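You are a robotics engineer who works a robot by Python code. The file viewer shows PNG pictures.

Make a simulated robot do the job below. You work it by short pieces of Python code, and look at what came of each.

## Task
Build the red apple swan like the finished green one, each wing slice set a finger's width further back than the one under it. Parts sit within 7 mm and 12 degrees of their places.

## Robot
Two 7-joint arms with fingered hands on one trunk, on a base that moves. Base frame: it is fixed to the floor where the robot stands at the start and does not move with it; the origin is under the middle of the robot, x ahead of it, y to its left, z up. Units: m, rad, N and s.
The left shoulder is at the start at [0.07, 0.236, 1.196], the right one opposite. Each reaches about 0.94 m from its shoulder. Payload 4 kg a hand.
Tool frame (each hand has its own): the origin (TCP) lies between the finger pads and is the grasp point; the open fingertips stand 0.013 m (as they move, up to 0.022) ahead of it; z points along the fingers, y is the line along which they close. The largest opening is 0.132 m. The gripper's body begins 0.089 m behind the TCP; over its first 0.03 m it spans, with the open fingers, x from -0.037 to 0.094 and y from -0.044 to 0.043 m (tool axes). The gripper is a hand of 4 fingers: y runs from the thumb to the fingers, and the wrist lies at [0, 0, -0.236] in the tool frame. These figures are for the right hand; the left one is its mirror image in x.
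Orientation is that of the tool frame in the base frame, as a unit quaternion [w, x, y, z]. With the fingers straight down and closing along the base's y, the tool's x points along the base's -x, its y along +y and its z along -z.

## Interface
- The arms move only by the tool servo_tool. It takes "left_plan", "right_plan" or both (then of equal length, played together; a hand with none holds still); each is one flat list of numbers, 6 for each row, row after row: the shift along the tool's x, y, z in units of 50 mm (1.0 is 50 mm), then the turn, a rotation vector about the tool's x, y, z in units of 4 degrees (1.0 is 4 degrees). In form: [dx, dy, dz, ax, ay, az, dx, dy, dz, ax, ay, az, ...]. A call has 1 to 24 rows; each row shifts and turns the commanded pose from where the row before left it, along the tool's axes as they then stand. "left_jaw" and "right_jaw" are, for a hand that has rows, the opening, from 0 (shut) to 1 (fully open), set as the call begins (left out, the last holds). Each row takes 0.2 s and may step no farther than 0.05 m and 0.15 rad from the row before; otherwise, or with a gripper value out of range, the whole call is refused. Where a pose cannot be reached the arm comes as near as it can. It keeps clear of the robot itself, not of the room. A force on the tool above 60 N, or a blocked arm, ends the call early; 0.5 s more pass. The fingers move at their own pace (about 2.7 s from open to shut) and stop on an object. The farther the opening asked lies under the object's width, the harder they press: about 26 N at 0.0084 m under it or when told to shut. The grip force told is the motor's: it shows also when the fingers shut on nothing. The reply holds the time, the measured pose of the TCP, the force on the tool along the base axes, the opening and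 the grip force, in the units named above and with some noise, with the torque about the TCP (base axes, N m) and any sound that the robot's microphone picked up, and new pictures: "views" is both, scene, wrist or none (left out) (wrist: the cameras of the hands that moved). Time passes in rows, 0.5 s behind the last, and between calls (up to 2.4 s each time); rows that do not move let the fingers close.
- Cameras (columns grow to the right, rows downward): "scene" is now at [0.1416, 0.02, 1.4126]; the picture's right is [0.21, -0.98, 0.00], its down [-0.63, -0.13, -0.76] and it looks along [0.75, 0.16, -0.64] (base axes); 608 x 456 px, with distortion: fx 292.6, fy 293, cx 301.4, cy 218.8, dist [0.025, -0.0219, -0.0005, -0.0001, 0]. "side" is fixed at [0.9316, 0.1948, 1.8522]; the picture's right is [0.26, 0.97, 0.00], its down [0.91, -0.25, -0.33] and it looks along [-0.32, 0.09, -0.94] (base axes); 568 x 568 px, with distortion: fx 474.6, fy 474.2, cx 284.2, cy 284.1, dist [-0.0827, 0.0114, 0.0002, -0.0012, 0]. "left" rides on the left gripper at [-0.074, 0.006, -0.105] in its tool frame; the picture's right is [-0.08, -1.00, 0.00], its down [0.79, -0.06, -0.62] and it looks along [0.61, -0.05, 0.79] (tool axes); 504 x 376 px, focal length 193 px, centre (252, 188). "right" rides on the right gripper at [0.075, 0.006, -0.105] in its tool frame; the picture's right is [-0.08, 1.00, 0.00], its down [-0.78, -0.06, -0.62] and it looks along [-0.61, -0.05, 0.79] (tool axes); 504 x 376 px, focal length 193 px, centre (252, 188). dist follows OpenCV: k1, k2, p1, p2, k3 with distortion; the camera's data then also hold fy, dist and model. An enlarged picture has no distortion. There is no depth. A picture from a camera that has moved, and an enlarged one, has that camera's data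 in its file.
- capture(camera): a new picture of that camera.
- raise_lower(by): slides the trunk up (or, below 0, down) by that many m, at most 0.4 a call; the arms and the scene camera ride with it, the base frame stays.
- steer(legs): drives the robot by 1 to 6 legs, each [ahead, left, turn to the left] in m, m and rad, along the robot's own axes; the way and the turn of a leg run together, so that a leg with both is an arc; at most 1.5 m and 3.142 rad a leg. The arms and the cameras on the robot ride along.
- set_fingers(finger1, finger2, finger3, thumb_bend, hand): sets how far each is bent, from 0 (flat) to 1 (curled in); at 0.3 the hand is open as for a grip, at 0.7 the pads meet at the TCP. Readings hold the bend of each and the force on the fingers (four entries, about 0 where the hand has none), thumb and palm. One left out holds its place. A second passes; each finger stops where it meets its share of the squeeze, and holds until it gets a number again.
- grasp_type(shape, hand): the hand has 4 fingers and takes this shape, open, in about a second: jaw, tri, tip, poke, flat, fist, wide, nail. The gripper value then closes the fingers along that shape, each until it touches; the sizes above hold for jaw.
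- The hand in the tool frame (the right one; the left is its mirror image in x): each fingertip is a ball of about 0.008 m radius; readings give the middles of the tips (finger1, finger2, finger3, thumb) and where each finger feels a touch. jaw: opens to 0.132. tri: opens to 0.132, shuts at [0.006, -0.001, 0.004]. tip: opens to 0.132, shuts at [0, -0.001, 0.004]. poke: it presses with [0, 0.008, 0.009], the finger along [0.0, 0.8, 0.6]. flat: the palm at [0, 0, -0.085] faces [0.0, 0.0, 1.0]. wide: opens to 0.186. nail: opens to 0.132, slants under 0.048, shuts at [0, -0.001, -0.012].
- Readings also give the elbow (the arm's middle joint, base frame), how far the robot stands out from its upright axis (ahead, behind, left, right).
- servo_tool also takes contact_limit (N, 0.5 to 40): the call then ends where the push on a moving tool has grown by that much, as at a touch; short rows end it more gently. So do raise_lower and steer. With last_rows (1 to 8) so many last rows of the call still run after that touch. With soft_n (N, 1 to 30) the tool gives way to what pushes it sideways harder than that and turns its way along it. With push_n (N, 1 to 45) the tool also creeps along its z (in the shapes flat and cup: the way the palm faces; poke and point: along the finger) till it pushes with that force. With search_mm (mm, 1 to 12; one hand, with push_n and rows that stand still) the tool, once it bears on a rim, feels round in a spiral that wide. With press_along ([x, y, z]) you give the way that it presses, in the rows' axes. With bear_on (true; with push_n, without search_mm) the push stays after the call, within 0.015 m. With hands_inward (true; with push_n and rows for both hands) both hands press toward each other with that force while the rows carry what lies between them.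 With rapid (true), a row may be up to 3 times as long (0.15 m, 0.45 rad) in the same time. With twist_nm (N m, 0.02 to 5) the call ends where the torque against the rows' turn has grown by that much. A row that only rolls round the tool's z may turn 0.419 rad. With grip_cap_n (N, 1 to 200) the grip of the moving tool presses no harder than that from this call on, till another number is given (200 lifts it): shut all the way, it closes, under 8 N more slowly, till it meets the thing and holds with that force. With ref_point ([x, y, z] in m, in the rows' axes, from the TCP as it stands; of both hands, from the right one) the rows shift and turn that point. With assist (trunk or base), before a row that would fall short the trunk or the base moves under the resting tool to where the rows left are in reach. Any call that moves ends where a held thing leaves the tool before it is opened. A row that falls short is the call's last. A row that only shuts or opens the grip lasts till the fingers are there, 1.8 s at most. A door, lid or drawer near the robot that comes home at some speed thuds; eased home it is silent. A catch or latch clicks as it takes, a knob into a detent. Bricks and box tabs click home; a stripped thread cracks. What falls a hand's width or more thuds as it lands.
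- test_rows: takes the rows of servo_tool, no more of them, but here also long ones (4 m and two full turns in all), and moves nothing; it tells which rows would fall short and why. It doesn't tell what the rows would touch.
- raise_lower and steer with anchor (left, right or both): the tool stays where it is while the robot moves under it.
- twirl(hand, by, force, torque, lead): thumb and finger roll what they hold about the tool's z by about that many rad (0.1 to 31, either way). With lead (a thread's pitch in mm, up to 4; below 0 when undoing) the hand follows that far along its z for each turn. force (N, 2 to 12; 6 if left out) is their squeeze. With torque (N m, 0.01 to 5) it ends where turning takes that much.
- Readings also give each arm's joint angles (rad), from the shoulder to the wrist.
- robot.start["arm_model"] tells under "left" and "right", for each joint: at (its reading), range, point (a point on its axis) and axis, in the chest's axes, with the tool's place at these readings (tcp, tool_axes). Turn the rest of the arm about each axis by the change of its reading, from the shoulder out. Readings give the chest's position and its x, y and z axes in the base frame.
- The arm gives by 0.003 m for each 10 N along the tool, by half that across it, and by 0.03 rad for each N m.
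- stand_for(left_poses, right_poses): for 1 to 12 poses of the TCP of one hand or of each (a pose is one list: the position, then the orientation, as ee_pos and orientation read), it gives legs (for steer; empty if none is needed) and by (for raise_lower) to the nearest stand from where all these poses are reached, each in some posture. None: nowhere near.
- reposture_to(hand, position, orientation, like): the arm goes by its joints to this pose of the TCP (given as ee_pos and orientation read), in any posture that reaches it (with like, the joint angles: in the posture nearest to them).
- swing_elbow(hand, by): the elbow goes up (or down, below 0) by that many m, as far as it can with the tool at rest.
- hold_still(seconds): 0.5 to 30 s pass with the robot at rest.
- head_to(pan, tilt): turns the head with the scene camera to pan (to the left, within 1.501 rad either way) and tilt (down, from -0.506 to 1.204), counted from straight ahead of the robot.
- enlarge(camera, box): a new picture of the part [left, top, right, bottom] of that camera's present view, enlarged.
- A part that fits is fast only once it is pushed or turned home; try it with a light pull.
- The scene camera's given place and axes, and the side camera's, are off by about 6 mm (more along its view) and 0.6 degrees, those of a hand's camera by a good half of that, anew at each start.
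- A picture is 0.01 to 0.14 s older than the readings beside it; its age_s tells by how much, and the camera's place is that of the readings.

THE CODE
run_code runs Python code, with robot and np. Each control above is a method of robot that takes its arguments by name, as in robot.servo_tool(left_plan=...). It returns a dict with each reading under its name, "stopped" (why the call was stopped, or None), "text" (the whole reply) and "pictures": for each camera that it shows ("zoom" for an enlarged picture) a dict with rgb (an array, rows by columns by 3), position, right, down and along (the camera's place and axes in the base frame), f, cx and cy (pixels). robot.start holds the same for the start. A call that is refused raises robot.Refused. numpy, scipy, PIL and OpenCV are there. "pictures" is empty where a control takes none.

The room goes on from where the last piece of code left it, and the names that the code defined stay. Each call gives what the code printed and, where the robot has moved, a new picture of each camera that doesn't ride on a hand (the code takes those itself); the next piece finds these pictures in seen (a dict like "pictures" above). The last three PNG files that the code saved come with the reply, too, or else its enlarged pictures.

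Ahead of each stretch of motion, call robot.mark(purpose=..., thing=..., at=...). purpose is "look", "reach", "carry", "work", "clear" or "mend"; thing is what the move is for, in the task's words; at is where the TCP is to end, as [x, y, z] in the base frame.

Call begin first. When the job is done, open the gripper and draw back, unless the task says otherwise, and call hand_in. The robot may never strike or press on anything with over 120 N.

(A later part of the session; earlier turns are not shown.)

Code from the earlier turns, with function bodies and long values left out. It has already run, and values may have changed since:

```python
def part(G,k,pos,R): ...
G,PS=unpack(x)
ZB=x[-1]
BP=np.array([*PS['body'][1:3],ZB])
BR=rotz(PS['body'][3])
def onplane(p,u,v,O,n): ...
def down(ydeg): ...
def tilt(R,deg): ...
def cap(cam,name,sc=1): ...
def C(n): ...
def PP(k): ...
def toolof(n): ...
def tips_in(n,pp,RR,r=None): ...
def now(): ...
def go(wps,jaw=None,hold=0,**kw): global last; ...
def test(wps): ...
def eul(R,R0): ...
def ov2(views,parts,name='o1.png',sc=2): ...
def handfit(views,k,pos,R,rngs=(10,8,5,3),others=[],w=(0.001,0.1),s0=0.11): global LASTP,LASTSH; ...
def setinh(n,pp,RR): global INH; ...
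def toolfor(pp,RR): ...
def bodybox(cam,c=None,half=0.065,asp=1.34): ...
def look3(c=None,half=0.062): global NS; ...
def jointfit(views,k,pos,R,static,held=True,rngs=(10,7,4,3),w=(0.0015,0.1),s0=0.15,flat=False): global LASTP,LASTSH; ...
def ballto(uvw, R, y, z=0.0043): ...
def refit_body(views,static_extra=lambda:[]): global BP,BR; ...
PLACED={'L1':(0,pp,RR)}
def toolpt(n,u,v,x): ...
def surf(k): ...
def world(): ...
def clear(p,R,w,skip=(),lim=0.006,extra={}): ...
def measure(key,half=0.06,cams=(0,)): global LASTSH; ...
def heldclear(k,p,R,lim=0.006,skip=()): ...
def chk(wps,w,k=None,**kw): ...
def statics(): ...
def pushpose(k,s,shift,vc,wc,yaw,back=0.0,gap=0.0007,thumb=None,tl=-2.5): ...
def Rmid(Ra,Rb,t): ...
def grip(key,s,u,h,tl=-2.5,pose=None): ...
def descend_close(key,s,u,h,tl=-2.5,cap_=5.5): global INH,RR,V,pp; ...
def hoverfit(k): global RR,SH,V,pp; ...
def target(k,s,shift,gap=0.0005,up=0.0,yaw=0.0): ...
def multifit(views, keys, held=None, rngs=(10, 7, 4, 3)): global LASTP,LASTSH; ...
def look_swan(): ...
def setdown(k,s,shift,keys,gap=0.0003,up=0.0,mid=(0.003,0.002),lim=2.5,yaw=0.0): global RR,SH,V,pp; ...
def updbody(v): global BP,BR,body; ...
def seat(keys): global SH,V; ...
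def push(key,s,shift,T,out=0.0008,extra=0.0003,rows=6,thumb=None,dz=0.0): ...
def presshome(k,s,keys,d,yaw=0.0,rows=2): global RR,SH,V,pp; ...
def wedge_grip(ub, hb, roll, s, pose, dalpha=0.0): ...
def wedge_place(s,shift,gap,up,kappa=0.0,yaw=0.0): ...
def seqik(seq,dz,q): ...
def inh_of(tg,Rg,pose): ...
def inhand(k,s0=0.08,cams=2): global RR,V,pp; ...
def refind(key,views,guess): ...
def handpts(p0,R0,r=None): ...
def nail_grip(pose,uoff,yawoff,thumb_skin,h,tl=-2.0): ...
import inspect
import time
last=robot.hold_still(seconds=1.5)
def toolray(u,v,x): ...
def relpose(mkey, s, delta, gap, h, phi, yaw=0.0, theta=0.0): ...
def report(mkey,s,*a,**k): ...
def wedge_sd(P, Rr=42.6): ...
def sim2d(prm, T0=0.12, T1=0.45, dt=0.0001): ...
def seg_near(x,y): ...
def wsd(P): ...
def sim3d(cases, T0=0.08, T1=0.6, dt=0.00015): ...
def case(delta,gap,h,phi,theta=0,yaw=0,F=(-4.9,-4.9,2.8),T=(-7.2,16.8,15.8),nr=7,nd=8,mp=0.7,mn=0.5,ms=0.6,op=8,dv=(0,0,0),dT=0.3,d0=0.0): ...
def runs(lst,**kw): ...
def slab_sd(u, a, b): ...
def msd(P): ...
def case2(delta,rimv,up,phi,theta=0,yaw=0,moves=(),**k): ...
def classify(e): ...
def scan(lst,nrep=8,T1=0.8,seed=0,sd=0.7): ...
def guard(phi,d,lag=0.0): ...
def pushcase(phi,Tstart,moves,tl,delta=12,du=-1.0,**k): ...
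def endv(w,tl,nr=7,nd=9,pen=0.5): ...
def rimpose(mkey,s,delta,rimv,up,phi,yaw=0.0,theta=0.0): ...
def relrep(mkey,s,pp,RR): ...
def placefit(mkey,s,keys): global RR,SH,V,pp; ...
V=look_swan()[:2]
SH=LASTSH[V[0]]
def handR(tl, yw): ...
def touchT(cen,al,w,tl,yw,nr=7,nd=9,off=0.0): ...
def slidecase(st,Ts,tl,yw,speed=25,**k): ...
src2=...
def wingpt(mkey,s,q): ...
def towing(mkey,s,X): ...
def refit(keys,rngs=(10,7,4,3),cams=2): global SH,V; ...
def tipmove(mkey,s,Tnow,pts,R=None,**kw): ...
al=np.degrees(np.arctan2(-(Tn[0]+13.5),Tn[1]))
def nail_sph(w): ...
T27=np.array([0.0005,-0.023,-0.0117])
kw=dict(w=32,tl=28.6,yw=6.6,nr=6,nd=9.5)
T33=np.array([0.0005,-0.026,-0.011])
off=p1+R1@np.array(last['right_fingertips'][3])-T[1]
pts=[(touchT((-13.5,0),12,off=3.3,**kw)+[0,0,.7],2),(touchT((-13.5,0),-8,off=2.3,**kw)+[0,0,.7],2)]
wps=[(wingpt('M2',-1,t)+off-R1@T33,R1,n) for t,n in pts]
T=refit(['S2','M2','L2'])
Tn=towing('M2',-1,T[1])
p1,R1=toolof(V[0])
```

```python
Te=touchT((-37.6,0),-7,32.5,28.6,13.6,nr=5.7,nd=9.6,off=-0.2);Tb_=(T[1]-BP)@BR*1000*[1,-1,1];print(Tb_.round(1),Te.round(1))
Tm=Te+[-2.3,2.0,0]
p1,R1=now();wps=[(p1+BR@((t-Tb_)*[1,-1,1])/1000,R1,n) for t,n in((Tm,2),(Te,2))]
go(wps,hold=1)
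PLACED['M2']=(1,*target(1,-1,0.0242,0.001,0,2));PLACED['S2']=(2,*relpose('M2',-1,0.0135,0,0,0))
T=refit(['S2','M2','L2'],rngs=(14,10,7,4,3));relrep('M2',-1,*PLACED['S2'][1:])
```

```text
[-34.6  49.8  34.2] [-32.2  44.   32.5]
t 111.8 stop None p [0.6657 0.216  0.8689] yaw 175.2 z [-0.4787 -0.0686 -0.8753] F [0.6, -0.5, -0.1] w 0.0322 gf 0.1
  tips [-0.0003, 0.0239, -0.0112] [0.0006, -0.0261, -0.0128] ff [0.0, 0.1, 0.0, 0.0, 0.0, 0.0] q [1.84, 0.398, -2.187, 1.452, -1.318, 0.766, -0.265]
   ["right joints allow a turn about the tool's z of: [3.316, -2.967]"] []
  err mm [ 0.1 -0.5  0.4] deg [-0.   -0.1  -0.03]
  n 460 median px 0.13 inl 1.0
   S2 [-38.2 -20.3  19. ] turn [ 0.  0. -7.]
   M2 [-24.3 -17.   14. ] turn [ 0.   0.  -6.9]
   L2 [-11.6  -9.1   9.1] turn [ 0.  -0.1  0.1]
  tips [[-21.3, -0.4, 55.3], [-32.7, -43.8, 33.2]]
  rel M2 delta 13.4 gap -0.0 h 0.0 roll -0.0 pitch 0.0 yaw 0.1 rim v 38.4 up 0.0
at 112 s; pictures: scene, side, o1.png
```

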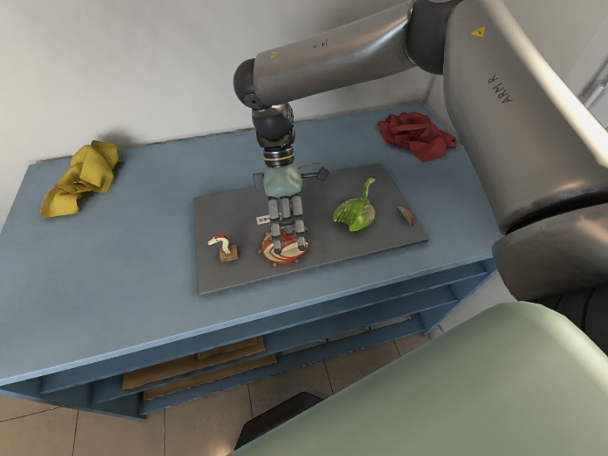

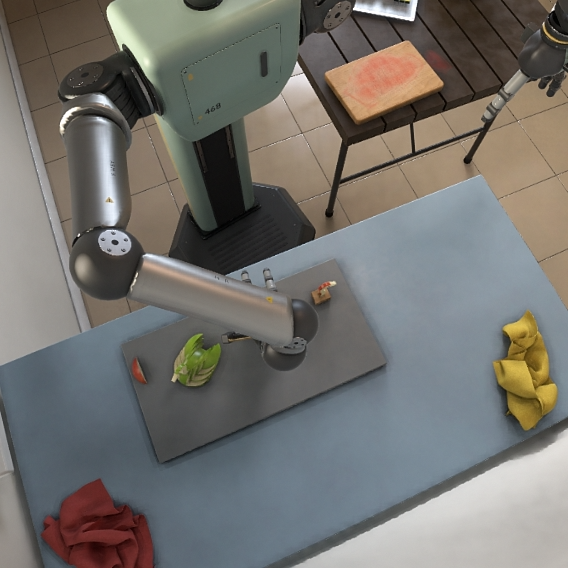

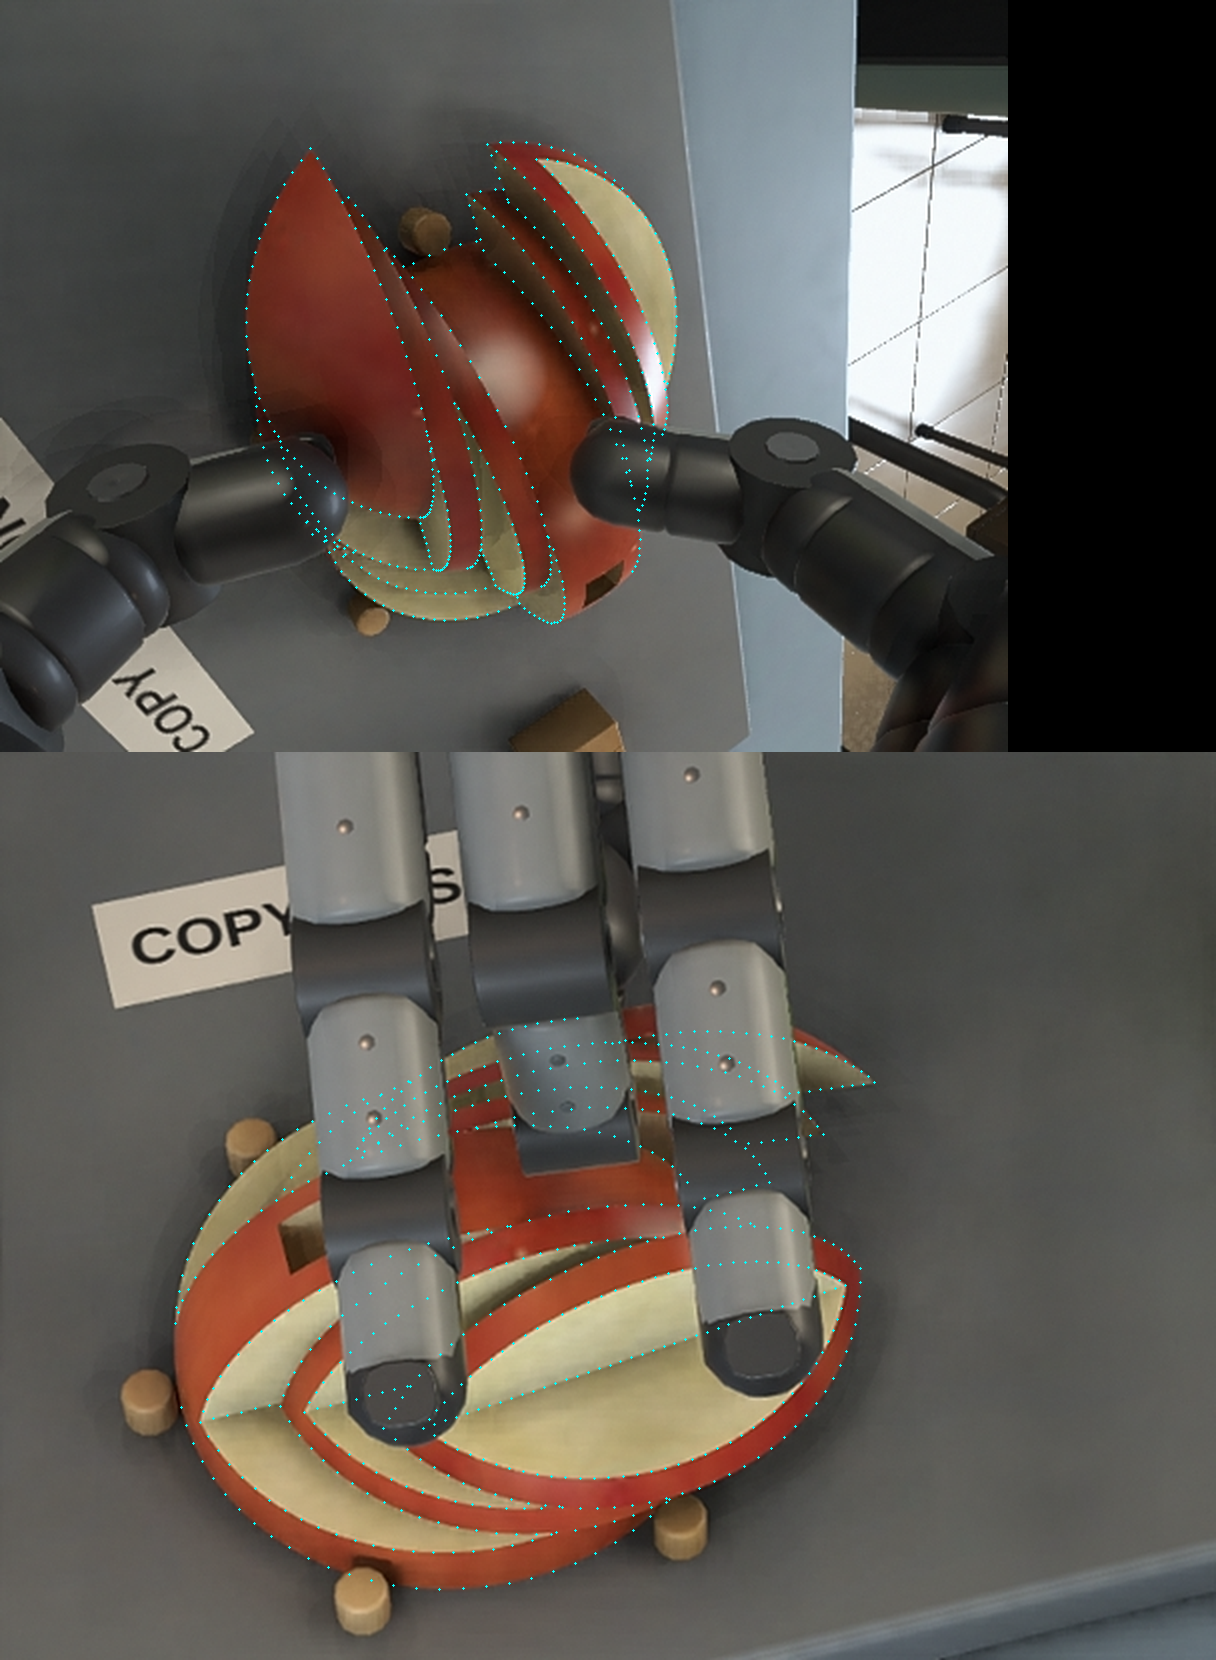

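```python
p1,R1=now();go([(p1+BR@np.array([0.0013,0.0017,-0.0004]),R1,2)],hold=1)
PLACED['M2']=(1,*target(1,-1,0.0242,0.0015,0,3.5));PLACED['S2']=(2,*relpose('M2',-1,0.0135,0,0,0))
T=refit(['S2','M2','L2'],rngs=(14,10,7,4,3));relrep('M2',-1,*PLACED['S2'][1:])
```

```text
t 112.5 stop None p [0.6639 0.2179 0.8683] yaw 175.2 z [-0.4787 -0.0686 -0.8753] F [1.6, -0.2, 1.0] w 0.0319 gf 0.1
  tips [-0.0003, 0.0239, -0.0112] [0.0006, -0.0261, -0.0128] ff [0.0, 0.1, 0.0, 0.0, 0.6, 0.0] q [1.836, 0.398, -2.182, 1.459, -1.314, 0.761, -0.257]
   ["right joints allow a turn about the tool's z of: [3.316, -2.967]"] ['right_touch: [-, -, -, [0.0064, -0.0198, -0.0027]]']
  err mm [-1.7 -0.1 -1.3] deg [-0.01  0.17 -0.01]
  n 429 median px 0.15 inl 1.0
   S2 [-38. -19.  19.] turn [ 0.   0.  -0.2]
   M2 [-24.8 -14.   14. ] turn [0. 0. 0.]
   L2 [-11.7  -9.1   9.1] turn [ 0.  -0.1  0. ]
  tips [[-19.5, 1.2, 54.4], [-31.0, -42.1, 32.2]]
  rel M2 delta 13.2 gap -0.0 h 0.0 roll -0.0 pitch 0.0 yaw 0.2 rim v 38.4 up 0.0
at 113 s; pictures: scene, side, o1.png
```

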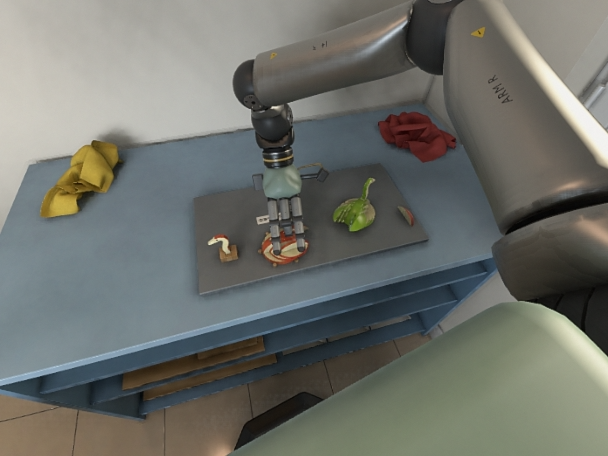

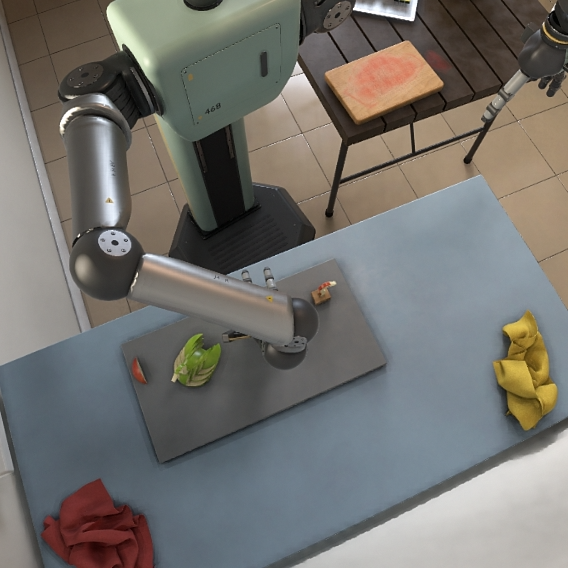

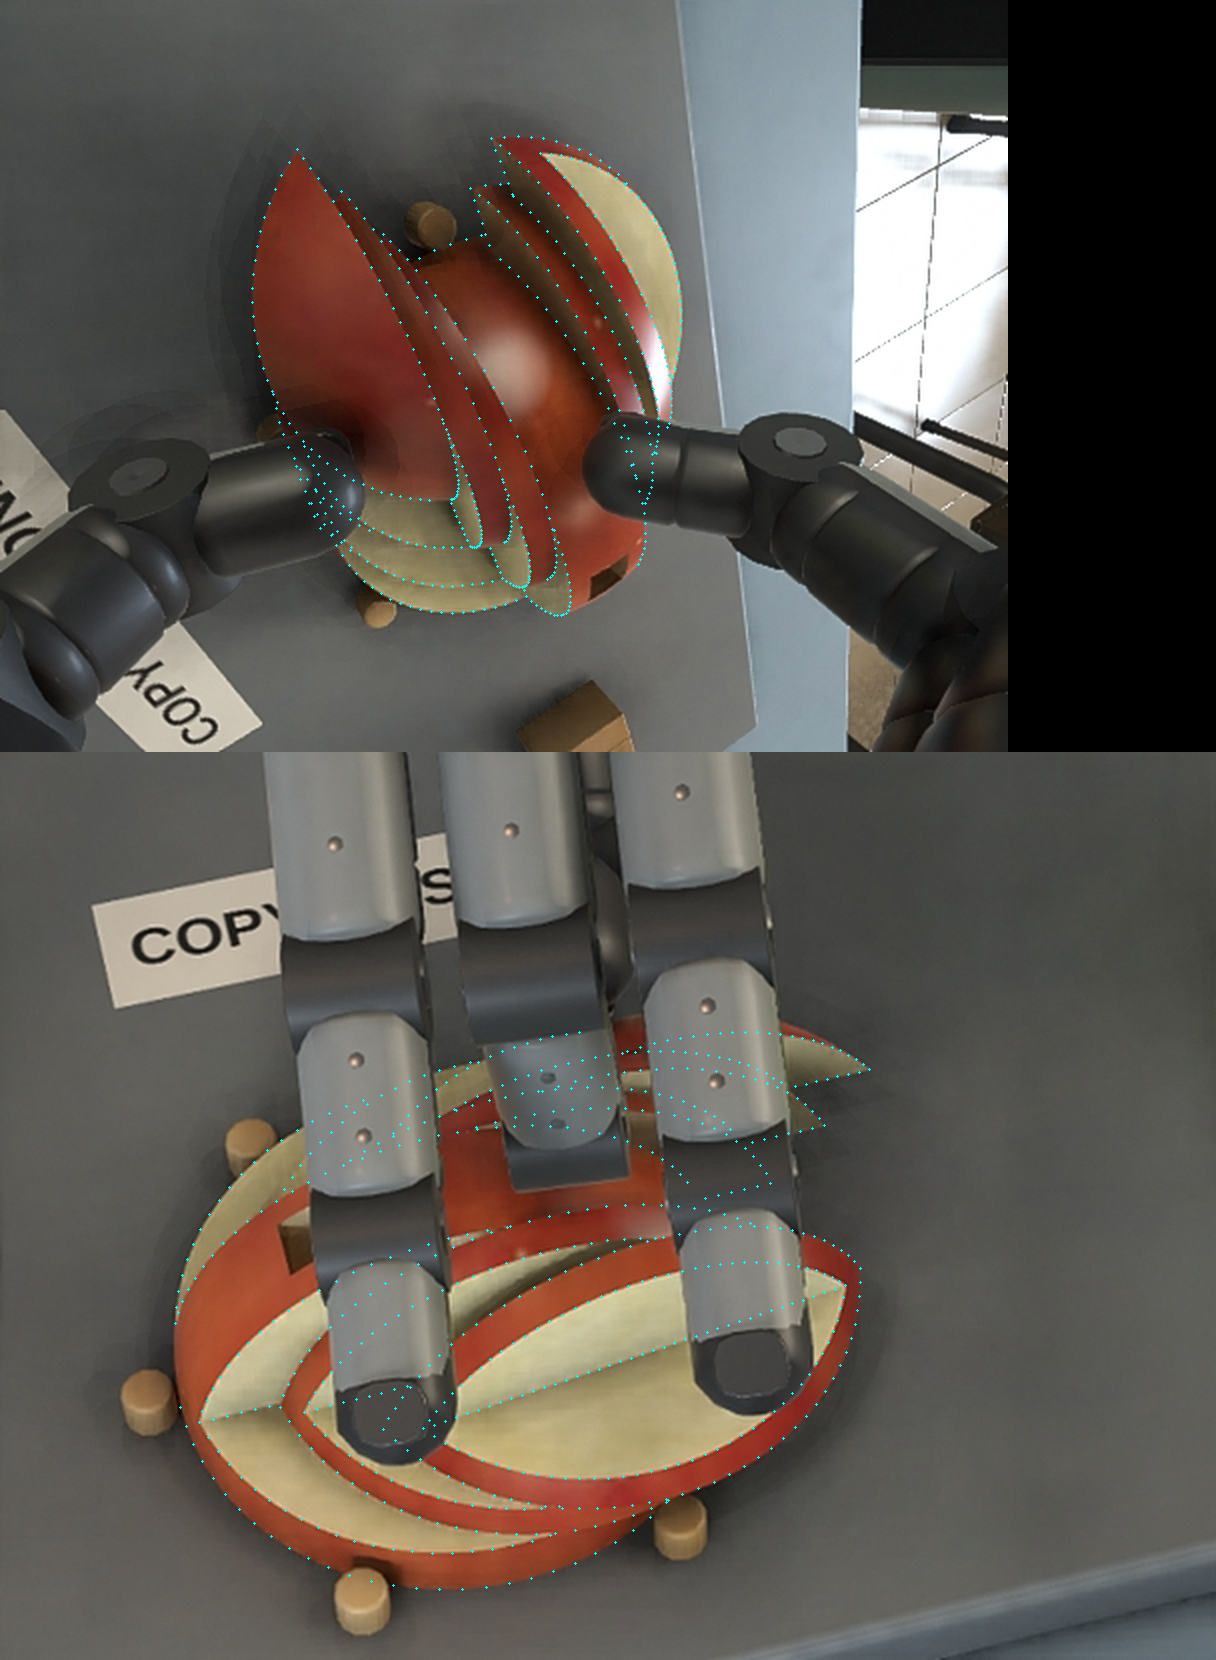

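```python
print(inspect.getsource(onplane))
p=cap('scene','sc_e',2);ps=cap('side','sd_e',2)
for nm,uv,z in [('board',(200,291),ZB),('board',(427,238),ZB),('table',(2,383),ZB-0.019),('table',(518,247),ZB-0.019),('table',(260,315),ZB-0.019)]:
    try: X=onplane('sc_e',*uv,z)
    except TypeError: X=onplane('sc_e',uv,z)
    print(nm,np.round(X,3),((X-BP)@BR*1000).round())
```

```text
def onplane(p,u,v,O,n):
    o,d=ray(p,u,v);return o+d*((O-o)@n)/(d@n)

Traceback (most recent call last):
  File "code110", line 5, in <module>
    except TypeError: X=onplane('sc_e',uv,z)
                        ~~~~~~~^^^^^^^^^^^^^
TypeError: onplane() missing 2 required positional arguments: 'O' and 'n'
at 113 s; pictures: sc_e.png, sd_e.png
```

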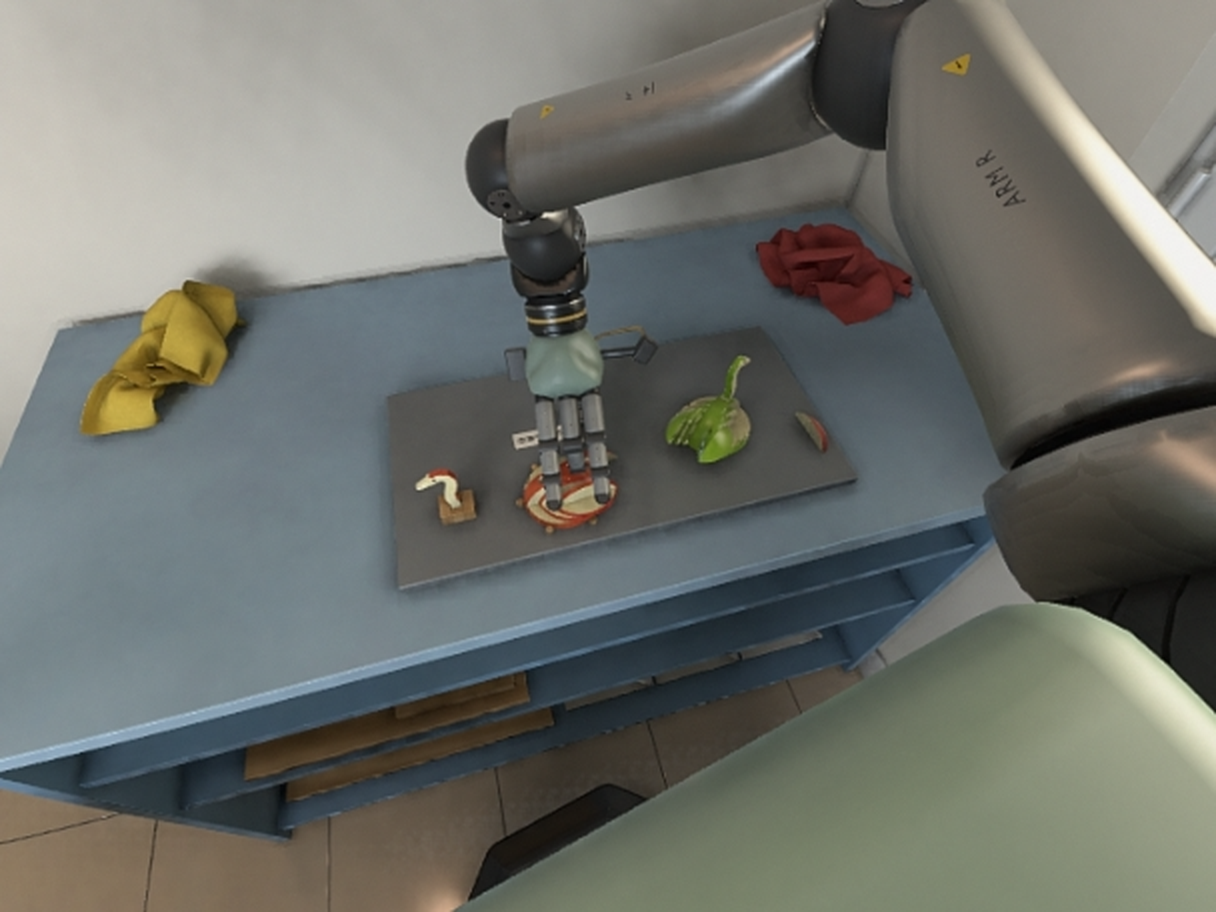

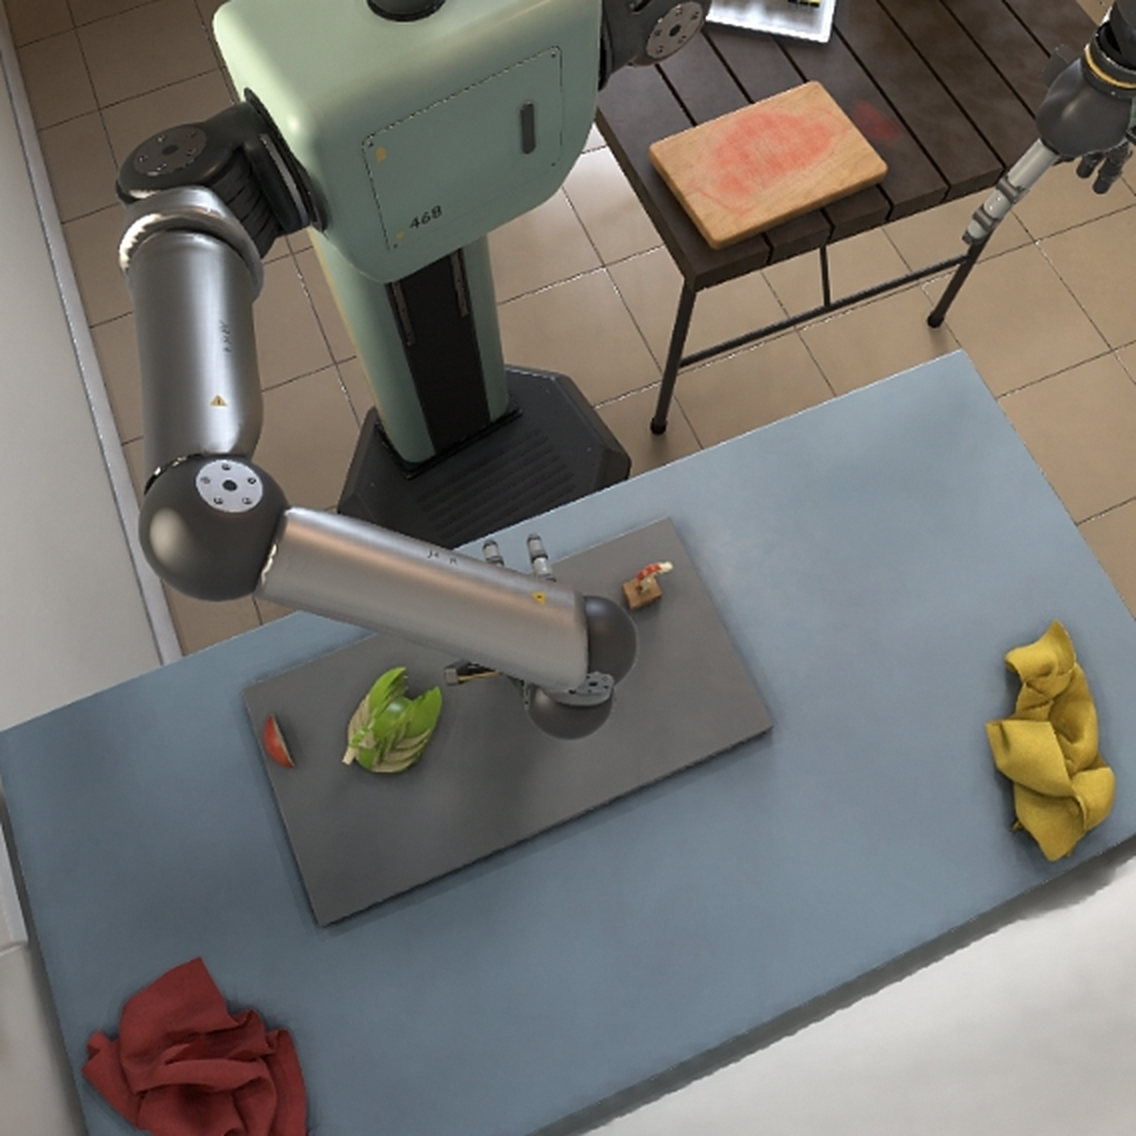

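```python
up_=np.array([0,0,1.])
E={}
for cam,lst in [('sc_e',[('b1',(399,587),ZB),('b2',(857,479),ZB),('b3',(762,326),ZB),('b4',(388,396),ZB),('t1',(2,762),ZB-.019),('t2',(975,505),ZB-.019)]),('sd_e',[('b1',(670,516),ZB),('b2',(244,688),ZB),('b3',(320,923),ZB),('b4',(773,727),ZB),('t1',(962,349),ZB-.019),('t2',(2,731),ZB-.019),('t3',(500,529),ZB-.019)])]:
    for nm,uv,z in lst:
        X=onplane(C(cam),uv[0]/2,uv[1]/2,np.array([0,0,z]),up_);E[cam,nm]=X;print(cam,nm,np.round(X,3),((X-BP)@BR*1000).round())
print(PP('S1'))
```

```text
sc_e b1 [0.563 0.409 0.836] [180.  57.   0.]
sc_e b2 [ 0.624 -0.101  0.836] [-333.   76.    0.]
sc_e b3 [ 0.892 -0.073  0.836] [-347. -193.    0.]
sc_e b4 [0.83  0.442 0.836] [ 172. -212.    0.]
sc_e t1 [0.452 0.752 0.817] [536. 112. -19.]
sc_e t2 [ 0.582 -0.231  0.817] [-455.  137.  -19.]
sd_e b1 [0.559 0.413 0.836] [185.  60.   0.]
sd_e b2 [ 0.63  -0.097  0.836] [-330.   69.    0.]
sd_e b3 [ 0.893 -0.061  0.836] [-336. -196.    0.]
sd_e b4 [0.822 0.448 0.836] [ 179. -206.    0.]
sd_e t1 [0.429 0.848 0.817] [635. 120. -19.]
sd_e t2 [ 0.602 -0.381  0.817] [-606.  141.  -19.]
sd_e t3 [0.515 0.22  0.817] [  1. 133. -19.]
(array([ 0.6981, -0.0646,  0.8356]), array([[-0.9805,  0.1967,  0.    ],
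       [-0.1967, -0.9805,  0.    ],
       [ 0.    ,  0.    ,  1.    ]]))
at 113 s; pictures: none, as the robot has not moved
```

```python
src3=src2.replace("o=np.clip(t*24.5,0,op);vo=np.where((t>0)&(o<op),24.5,0)","o=np.clip(t*sp,0,op);vo=np.where((t>0)&(o<op),sp,0)").replace("op=A('op');","op=A('op');sp=A('sp');").replace("for x in(-3.5,3.5):","for x in(-5,5):").replace("rad=np.array([8.2,9.2]+[.7]*(nh-2))","rad=np.array(list(radii)+[.7]*(nh-2))").replace("def sim3d(cases,","def sim3d(cases,radii=(8.2,9.2),").replace("-(nd+1)*eu","-(nd+radii[1]-radii[0])*eu")
exec(src3)
rg=np.random.default_rng(3);PR=[dict(nr=rg.uniform(4.5,7.5),nd=rg.uniform(7.5,9.5),mp=rg.uniform(.3,1),mn=rg.uniform(.2,.8),ms=rg.uniform(.15,.6),sp=rg.choice([24.5,24.5,50,100]),e=rg.normal(size=3)*0.5) for i in range(160)]
def mk(a,q,**k):
    c=case2(a[0]+q['e'][0],a[1]+q['e'][1],a[2]+q['e'][2],*a[3:],**{kk:q[kk] for kk in('nr','nd','mp','mn','ms')},**k);c['sp']=q['sp'];return c
t0=time.time();H=sim3d([mk((10.8,35.3,2.7,58,0.8,-0.2),q,F=(-4.4,-5.2,3.1),T=(-6.8,14.4,16.9),op=5.8) for q in PR],T0=0.05,T1=0.55);print(time.time()-t0)
Ee=H[-1];cl=[classify(e) for e in Ee];print({k:cl.count(k) for k in set(cl)})
err=np.sqrt((Ee[:,1]+16.7)**2+(Ee[:,2]-5.9)**2+Ee[:,3]**2+(Ee[:,4]/5)**2+((Ee[:,6]-3.8)/3)**2)
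for j in np.argsort(err)[:20]: print(err[j].round(1),{k:np.round(v,2) if k=='e' else round(float(v),2) for k,v in PR[j].items()},Ee[j,1:7].round(1))
```

```text
28.183486700057983
{'lean': 78, 'stand': 58, 'flat': 22, 'fall': 2}
1.4 {'nr': 6.03, 'nd': 9.16, 'mp': 0.82, 'mn': 0.24, 'ms': 0.25, 'sp': 24.5, 'e': array([ 0.74,  0.27, -0.27])} [-17.3   6.7   0.    0.5  -0.2   1. ]
2.0 {'nr': 5.27, 'nd': 9.36, 'mp': 0.78, 'mn': 0.38, 'ms': 0.32, 'sp': 24.5, 'e': array([0.75, 0.02, 0.43])} [-18.4   4.9  -0.    0.2  -0.1   1.8]
2.3 {'nr': 5.62, 'nd': 8.89, 'mp': 0.87, 'mn': 0.46, 'ms': 0.24, 'sp': 24.5, 'e': array([ 0.63,  0.28, -0.42])} [-16.8   7.   -0.    0.4  -0.2  -2.4]
3.3 {'nr': 5.0, 'nd': 8.33, 'mp': 0.34, 'mn': 0.22, 'ms': 0.3, 'sp': 24.5, 'e': array([ 0.65,  1.29, -0.37])} [-16.6   8.    0.1   1.4  -0.7  -3.9]
3.5 {'nr': 6.62, 'nd': 9.08, 'mp': 0.38, 'mn': 0.39, 'ms': 0.17, 'sp': 100.0, 'e': array([0.54, 0.66, 0.35])} [-16.6   7.3  -0.    0.3  -0.2  -6. ]
4.4 {'nr': 6.05, 'nd': 7.79, 'mp': 0.43, 'mn': 0.52, 'ms': 0.26, 'sp': 24.5, 'e': array([ 0.14,  0.96, -0.2 ])} [-13.5   6.7  -0.    0.1  -0.1  -4.8]
4.4 {'nr': 5.5, 'nd': 8.43, 'mp': 0.41, 'mn': 0.55, 'ms': 0.17, 'sp': 24.5, 'e': array([ 0.39,  0.41, -0.49])} [-13.1   6.6  -0.    0.1  -0.1  -3.5]
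4.4 {'nr': 6.62, 'nd': 7.93, 'mp': 0.68, 'mn': 0.62, 'ms': 0.17, 'sp': 24.5, 'e': array([ 0.69, -0.73, -0.3 ])} [-13.2   4.8  -0.1  -0.   -0.1  -3.5]
4.7 {'nr': 6.09, 'nd': 9.27, 'mp': 0.69, 'mn': 0.33, 'ms': 0.54, 'sp': 24.5, 'e': array([-0.02,  0.91, -0.07])} [-12.3   4.7  -0.    0.   -0.1   6.3]
4.7 {'nr': 6.53, 'nd': 9.47, 'mp': 0.3, 'mn': 0.27, 'ms': 0.19, 'sp': 24.5, 'e': array([0.11, 0.82, 0.28])} [-15.6   7.9  -0.    0.3  -0.2  -8.7]
5.3 {'nr': 7.42, 'nd': 8.7, 'mp': 0.89, 'mn': 0.37, 'ms': 0.26, 'sp': 50.0, 'e': array([ 0.02, -0.48,  0.24])} [-11.9   5.4  -0.1  -0.   -0.1  -2.6]
5.4 {'nr': 6.41, 'nd': 7.64, 'mp': 0.51, 'mn': 0.3, 'ms': 0.37, 'sp': 50.0, 'e': array([0.06, 0.35, 0.16])} [-11.9   5.2  -0.   -0.   -0.1  -3.7]
5.6 {'nr': 6.51, 'nd': 8.21, 'mp': 0.76, 'mn': 0.55, 'ms': 0.46, 'sp': 50.0, 'e': array([-0.03,  1.15, -0.09])} [-11.1   5.5  -0.    0.2  -0.1   4.7]
5.6 {'nr': 6.48, 'nd': 8.18, 'mp': 0.88, 'mn': 0.26, 'ms': 0.18, 'sp': 24.5, 'e': array([0.1 , 0.01, 0.27])} [-12.8   5.1  -0.1  -0.1  -0.1  -8.1]
5.7 {'nr': 6.8, 'nd': 8.01, 'mp': 0.7, 'mn': 0.73, 'ms': 0.16, 'sp': 50.0, 'e': array([-0.55, -0.83, -0.84])} [-11.5   5.4  -0.   -0.   -0.1  -2.8]
6.1 {'nr': 5.34, 'nd': 9.27, 'mp': 0.45, 'mn': 0.53, 'ms': 0.23, 'sp': 100.0, 'e': array([-0.88, -0.13, -0.07])} [-11.1   4.4  -0.1  -0.1  -0.1  -2.4]
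6.2 {'nr': 4.72, 'nd': 7.6, 'mp': 0.49, 'mn': 0.52, 'ms': 0.22, 'sp': 24.5, 'e': array([0.58, 0.19, 0.22])} [-11.2   4.2  -0.1  -0.1  -0.1  -2.7]
6.2 {'nr': 4.98, 'nd': 8.99, 'mp': 0.92, 'mn': 0.33, 'ms': 0.29, 'sp': 24.5, 'e': array([ 0.73, -0.91, -0.43])} [-20.7   6.5   2.3  18.9 -12.8  -1.2]
6.3 {'nr': 4.66, 'nd': 7.54, 'mp': 0.35, 'mn': 0.39, 'ms': 0.48, 'sp': 50.0, 'e': array([ 0.07,  0.34, -0.54])} [-11.    4.6  -0.1  -0.1  -0.1  -3.4]
6.6 {'nr': 4.94, 'nd': 8.9, 'mp': 0.5, 'mn': 0.72, 'ms': 0.27, 'sp': 50.0, 'e': array([ 0.11, -1.25,  0.35])} [-11.2   2.3  -0.1  -0.1  -0.    0.5]
at 113 s; pictures: none, as the robot has not moved
```

```python
rg=np.random.default_rng(5);PR=[dict(nr=rg.uniform(5,6.8),nd=rg.uniform(9.3,10.4),mp=rg.uniform(.5,1),mn=rg.uniform(.2,.55),ms=ms,sp=24.5,e=rg.normal(size=3)*0.6) for ms in np.linspace(.18,.55,10)]
def scanB(lst,PR,radii=(9.2,8.2),T1=0.55):
    cs=[mk(a,q,**k) for a,k in lst for q in PR];H=sim3d(cs,radii=radii,T0=0.05,T1=T1);n=len(PR)
    for j,(a,k) in enumerate(lst):
        E_=H[-1,j*n:(j+1)*n];print(a,k.get('F',[0])[0],'clr %.1f'%np.median(H[:,j*n:(j+1)*n,7].min(0)),' '.join('FALL' if classify(e)=='fall' else f'[{-e[1]:.0f},{e[2]:.0f}]' if classify(e)=='flat' else f'{classify(e)[0]}{e[4]:.0f}' for e in E_))
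    return H
geo=lambda u:dict(F=(-u,-6.0,3.3),T=(-1.55*u,14.2 if u<6 else 13.5,15.8 if u<6 else 15),op=6.5)
t0=time.time()
H=scanB([((10.5,rv,up,ph),geo(u)) for u in(4.5,9) for ph,rv,up in((50,33,7),(50,31.5,7.5),(57,33.5,4.5),(57,32,5),(57,30.5,5.5),(62,32,3.5),(62,30.5,4))],PR);print(time.time()-t0)
```

```text
(10.5, 33, 7, 50) -4.5 clr -1.2 s81 [11,1] s82 l48 s76 l29 l42 s76 l53 s59
(10.5, 31.5, 7.5, 50) -4.5 clr -1.2 s81 s67 s75 s69 s76 l48 s68 s78 s78 s81
(10.5, 33.5, 4.5, 57) -4.5 clr -0.7 s84 [12,0] s84 [11,0] s82 l28 l37 s85 l45 l50
(10.5, 32, 5, 57) -4.5 clr -0.9 s86 [11,1] s85 l49 s82 l44 l45 s84 l52 l57
(10.5, 30.5, 5.5, 57) -4.5 clr -1.0 s91 s61 s89 s79 s85 l50 s79 s92 s60 s63
(10.5, 32, 3.5, 62) -4.5 clr -0.6 s105 l32 s88 l50 s88 l44 l47 s90 l50 s82
(10.5, 30.5, 4, 62) -4.5 clr -0.9 s97 s73 s95 l57 s88 l51 l55 s90 l57 s82
(10.5, 33, 7, 50) -9 clr -0.0 s96 [11,0] s91 l56 s87 s75 l49 s97 s90 s97
(10.5, 31.5, 7.5, 50) -9 clr 0.1 s90 s76 s89 s83 s89 l55 s82 s89 s89 s94
(10.5, 33.5, 4.5, 57) -9 clr 0.4 s129 [12,1] s109 l48 s102 l40 l47 s110 s91 s113
(10.5, 32, 5, 57) -9 clr 0.3 s105 [12,0] s104 s58 s104 s86 l53 s109 s95 s105
(10.5, 30.5, 5.5, 57) -9 clr 0.2 s99 l32 s97 s90 s99 s84 s90 s99 s96 s102
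(10.5, 32, 3.5, 62) -9 clr 0.6 s115 [12,1] s114 l54 s115 l46 l52 s115 s88 s120
(10.5, 30.5, 4, 62) -9 clr 0.4 s106 [11,1] s108 s87 s113 s83 s59 s112 s104 s114
24.41995620727539
at 113 s; pictures: none, as the robot has not moved
```

```python
rg=np.random.default_rng(6);PR=[dict(nr=rg.uniform(5.5,8.5),nd=rg.uniform(8.5,10.3),mp=rg.uniform(.5,1),mn=rg.uniform(.2,.55),ms=ms,sp=24.5,e=rg.normal(size=3)*0.6) for ms in np.linspace(.2,.5,9)]
print([(round(q['nr'],1),round(q['nd'],1),round(q['ms'],2)) for q in PR])
def geo(u,op=8):
    ut=u*51.1/19/1.75;r=np.sqrt(48.5**2-ut**2)
    return dict(F=(-u,-6.0,3.3),T=(-ut,r*np.cos(.80)-19,r*np.sin(.80)-19),op=op)
t0=time.time()
H=scanB([((11.5,rv,up,ph),dict(geo(u),moves=[(0.33,0.25,(0,-8,2))])) for u in(5,10) for ph in(56,61) for rv,up in((32,1.5),(33.5,1.5),(32,2.8),(33.5,2.8))],PR,T1=0.75);print(time.time()-t0)
```

```text
[(7.1, 9.1, np.float64(0.2)), (6.5, 9.7, np.float64(0.24)), (8.0, 9.9, np.float64(0.28)), (5.9, 8.8, np.float64(0.31)), (5.9, 9.3, np.float64(0.35)), (7.1, 10.2, np.float64(0.39)), (5.7, 10.1, np.float64(0.42)), (6.8, 8.5, np.float64(0.46)), (8.0, 8.7, np.float64(0.5))]
(11.5, 32, 1.5, 56) -5 clr -3.2 s90 s60 s82 l55 l54 s71 l44 l56 s69
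(11.5, 33.5, 1.5, 56) -5 clr -3.0 s90 l24 l33 l20 l27 l47 l32 l51 s62
(11.5, 32, 2.8, 56) -5 clr -2.3 s79 s59 s85 s60 l54 s68 l43 s72 s77
(11.5, 33.5, 2.8, 56) -5 clr -2.1 s83 [13,-0] s86 l20 l22 l54 l36 s69 s69
(11.5, 32, 1.5, 61) -5 clr -2.0 s86 [12,-1] s90 s66 l55 s61 l44 s71 s68
(11.5, 33.5, 1.5, 61) -5 clr -1.7 s88 [12,-1] s87 l32 l28 l49 l32 s74 s67
(11.5, 32, 2.8, 61) -5 clr -1.0 s83 s58 s91 l55 l55 s77 l43 s71 s82
(11.5, 33.5, 2.8, 61) -5 clr -0.7 s87 [12,-0] s92 [12,-0] l28 s78 l36 s75 s68
(11.5, 32, 1.5, 56) -10 clr -1.8 FALL [8,-0] l-3 l52 s55 l-3 l45 FALL s84
(11.5, 33.5, 1.5, 56) -10 clr -1.5 FALL [8,-0] s-6 [10,-0] l45 l-2 l32 FALL s86
(11.5, 32, 2.8, 56) -10 clr -0.9 s127 s72 s-11 s54 l55 l-4 l49 s92 s81
(11.5, 33.5, 2.8, 56) -10 clr -0.6 FALL l54 s-7 l29 l45 s-9 l41 s96 s90
(11.5, 32, 1.5, 61) -10 clr -0.7 FALL FALL l-1 l18 l54 l-1 l45 FALL s95
(11.5, 33.5, 1.5, 61) -10 clr -0.3 FALL FALL s-5 [10,-0] l45 FALL l33 FALL FALL
(11.5, 32, 2.8, 61) -10 clr 0.5 s128 s125 s-12 s54 s79 FALL l51 s99 s96
(11.5, 33.5, 2.8, 61) -10 clr 0.8 s126 s126 s-6 [12,-0] s89 FALL l43 s106 s105
42.961848735809326
at 113 s; pictures: none, as the robot has not moved
```

```python
pg,Rg=nail_grip(PP('S1'),-0.0065,4.6,False,0.030,tl=0.0);print(pg,np.degrees(np.arctan2(Rg[1,1],Rg[0,1]))%360)
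p1,R1=now()
wps=[(p1+BR@np.array([-0.001,-0.005,0.010]),R1,1),(np.array([0.668,0.185,0.915]),Rmid(R1,Rg,0.16),3),(np.array([0.652,0.075,0.935]),Rmid(R1,Rg,0.5),5),(np.array([0.672,-0.045,0.915]),Rmid(R1,Rg,0.87),5),(pg,Rg,4)]
chk(wps,0.03,lim=0.04);test(wps)
pg0,_=nail_grip(PP('S1'),-0.0065,4.6,False,0.0,tl=0.0);print(clear(pg0,Rg,0.027,lim=0.04))
```

```text
[ 0.7061 -0.0712  0.8631] 285.94168689949475
  clearance {'body': ('fnail', 13.1, 0), 'L1': ('fnail', 16.2, 0), 'L2': ('fnail', 11.6, 0), 'M1': ('fnail', 21.4, 0), 'M2': ('tnail', 12.9, 0), 'S2': ('tnail', 6.2, 0), 'board': ('s1tip', 24.5, 17), 'gneck': ('tknk', 39.7, 11), 'S1': ('tnail', 14.0, 17)}
every row is in reach
right fingertips at the last pose, as now bent (base frame): [[0.758, -0.161, 0.875], [0.715, -0.093, 0.874], [0.714, -0.172, 0.873], [0.701, -0.045, 0.876]]
{'S1': ('fnail', np.float64(3.8)), 'g': ('tknk', np.float64(28.6)), 'g-10': ('tknk', np.float64(33.0)), 'g-11': ('tknk', np.float64(37.3)), 'board': ('s1tip', np.float64(-5.5))}
at 113 s; pictures: scene, side
```

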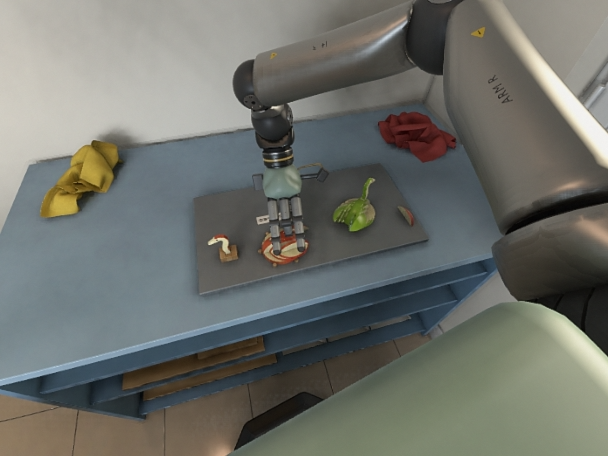

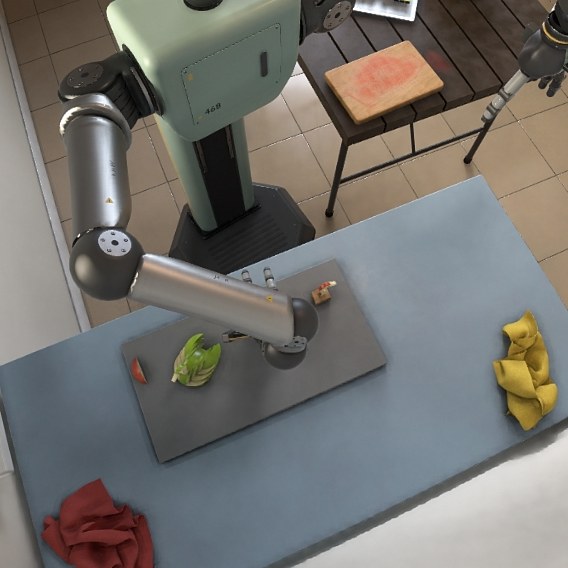

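```python
print(last['right_elbow'])
for uv in [(2,40),(160,660),(110,480),(60,260)]:
    print(onplane(C('sd_e'),uv[0]/2,uv[1]/2,np.zeros(3),up_).round(2))
print(onplane(C('sc_e'),846/2,205/2,np.array([0,0,ZB-.019]),up_))
```

```text
[0.6399, 0.0269, 1.2669]
[-1.59 -0.75  0.  ]
[ 0.28 -0.5   0.  ]
[-0.15 -0.56  0.  ]
[-0.78 -0.63 -0.  ]
[ 1.2041 -0.3302  0.8166]
at 113 s; pictures: none, as the robot has not moved
```

```python
robot.mark(purpose='reach',thing='last small red wing slice',at=[float(x) for x in pg.round(3)])
go(wps);print(last['right_elbow'])
pp,RR,V=measure('S1',0.05)
print(tips_in(V[0],pp,RR).round(1))
Vs=look_swan()[1:];multifit(Vs,['S2','M2','L2','M1','L1']);ov2(Vs,LASTP,'o2.png')
```

```text
t 117.3 stop None p [ 0.7077 -0.0702  0.8631] yaw 286.2 z [ 0.0059  0.0008 -1.    ] F [0.1, 0.0, 0.1] w 0.032 gf 0.0
  tips [-0.0003, 0.0239, -0.0112] [0.0006, -0.0261, -0.0128] ff [0.0, 0.0, 0.0, 0.0, 0.0, 0.0] q [2.236, 1.3, -2.426, 1.932, -1.312, 0.077, -2.538]
   ["right joints allow a turn about the tool's z of: [5.585, -0.349]"] []
  err mm [2.  0.8 0.9] deg [ 0.03 -0.27  0.23]
[0.4959, -0.2542, 1.2452]
  n 65 median px 0.1 inl 1.0
  offset [-0.7 -0.8  0.7  0.1]
[[-11.   30.8  39. ]
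 [ -7.8 -19.1  40.6]]
Traceback (most recent call last):
  File "code117", line 5, in <module>
    Vs=look_swan()[1:];multifit(Vs,['S2','M2','L2','M1','L1']);ov2(Vs,LASTP,'o2.png')
       ~~~~~~~~~^^
  File "code51", line 26, in look_swan
    def look_swan(): return look3(BP+BR@np.array([-0.025,0,0.022]),0.068)
                            ~~~~~^^^^^^^^^^^^^^^^^^^^^^^^^^^^^^^^^^^^^^^^
  File "code33", line 22, in look3
    zoom(cam,bodybox(cam,c,half),nm,False);fingermask(nm);out.append(nm)
    ~~~~^^^^^^^^^^^^^^^^^^^^^^^^^^^^^^^^^^
  File "code17", line 5, in zoom
    r=robot.enlarge(camera=cam,box=[int(b) for b in box]);p=r['pictures']['zoom'];Z[name]=p;_ED.pop(name,None)
Refused: -58 is not a number from 0 to 504
at 117 s; pictures: scene, side, o1.png
```

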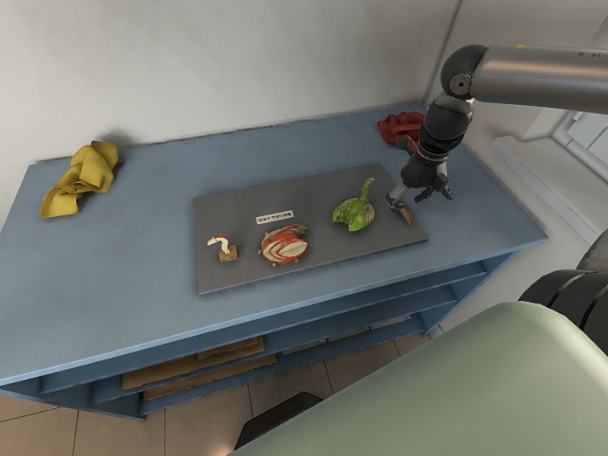

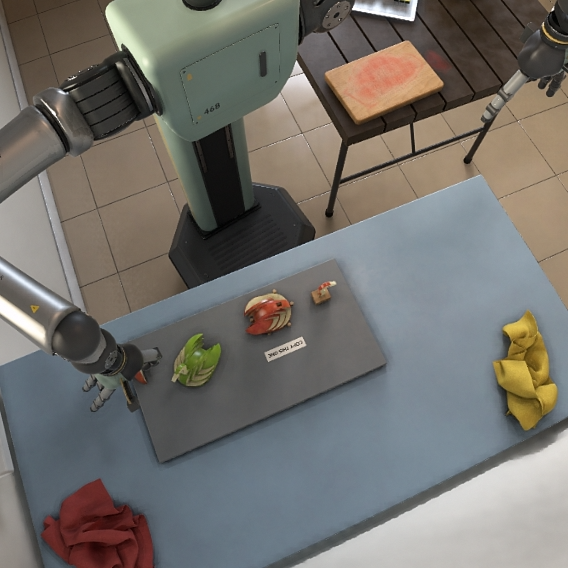

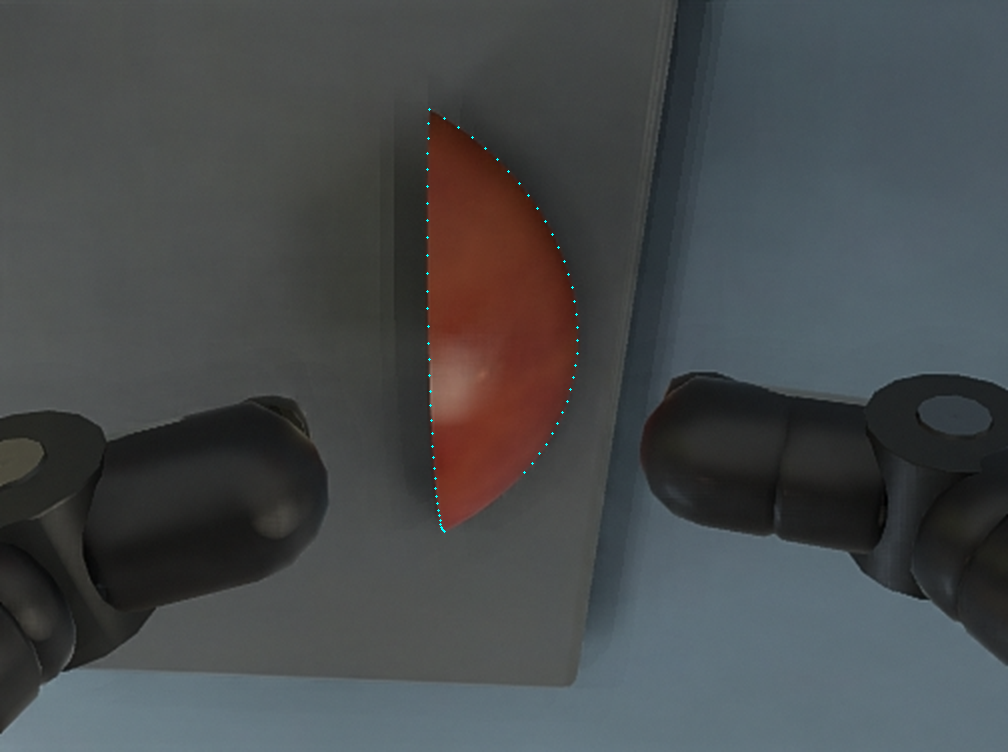

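```python
pp[2]=ZB+0.0005
yawS=np.degrees(np.arctan2(RR[1,0],RR[0,0]))+90+4.6;Rg=tilt(down(yawS),-1.0)
pg=pp+RR@np.array([-0.0081,0.0275,0.0125])-Rg@np.array([0,0.0209,-0.0117])
robot.mark(purpose='reach',thing='last small red wing slice',at=[float(x) for x in (pg-[0,0,0.003]).round(3)])
go([(pg+[0,0,0.012],Rg,2),(pg,Rg,3)],jaw=0.2,contact_limit=2)
PS['S1'][1:]=[pp[0],pp[1],np.arctan2(RR[1,0],RR[0,0])]
pp,RR,V=measure('S1',0.05,cams=(0,1))
print(tips_in(V[0],pp,RR).round(1));ov2(V,[part(G,2,pp,RR)])
```

```text
t 119.0 stop None p [ 0.7047 -0.07    0.8364] yaw 286.1 z [ 0.0042 -0.0156 -0.9999] F [0.5, -0.8, -0.4] w 0.0263 gf 0.0
  tips [0.0004, 0.0215, -0.0109] [-0.0003, -0.0235, -0.0121] ff [0.0, 0.1, 0.0, 0.0, 0.0, 0.1] q [2.094, 1.306, -2.342, 1.927, -1.286, 0.017, -2.534]
   ["right joints allow a turn about the tool's z of: [5.585, -0.349]"] []
  err mm [-1.8  0.4 -0.6] deg [0.1  0.09 0.04]
  n 107 median px 0.15 inl 0.95
  offset [ 0.7  0.6 -1.1 -0.4]
[[ -6.3  27.7  12.6]
 [ -1.6 -17.   13.1]]
at 119 s; pictures: scene, side, o1.png
```

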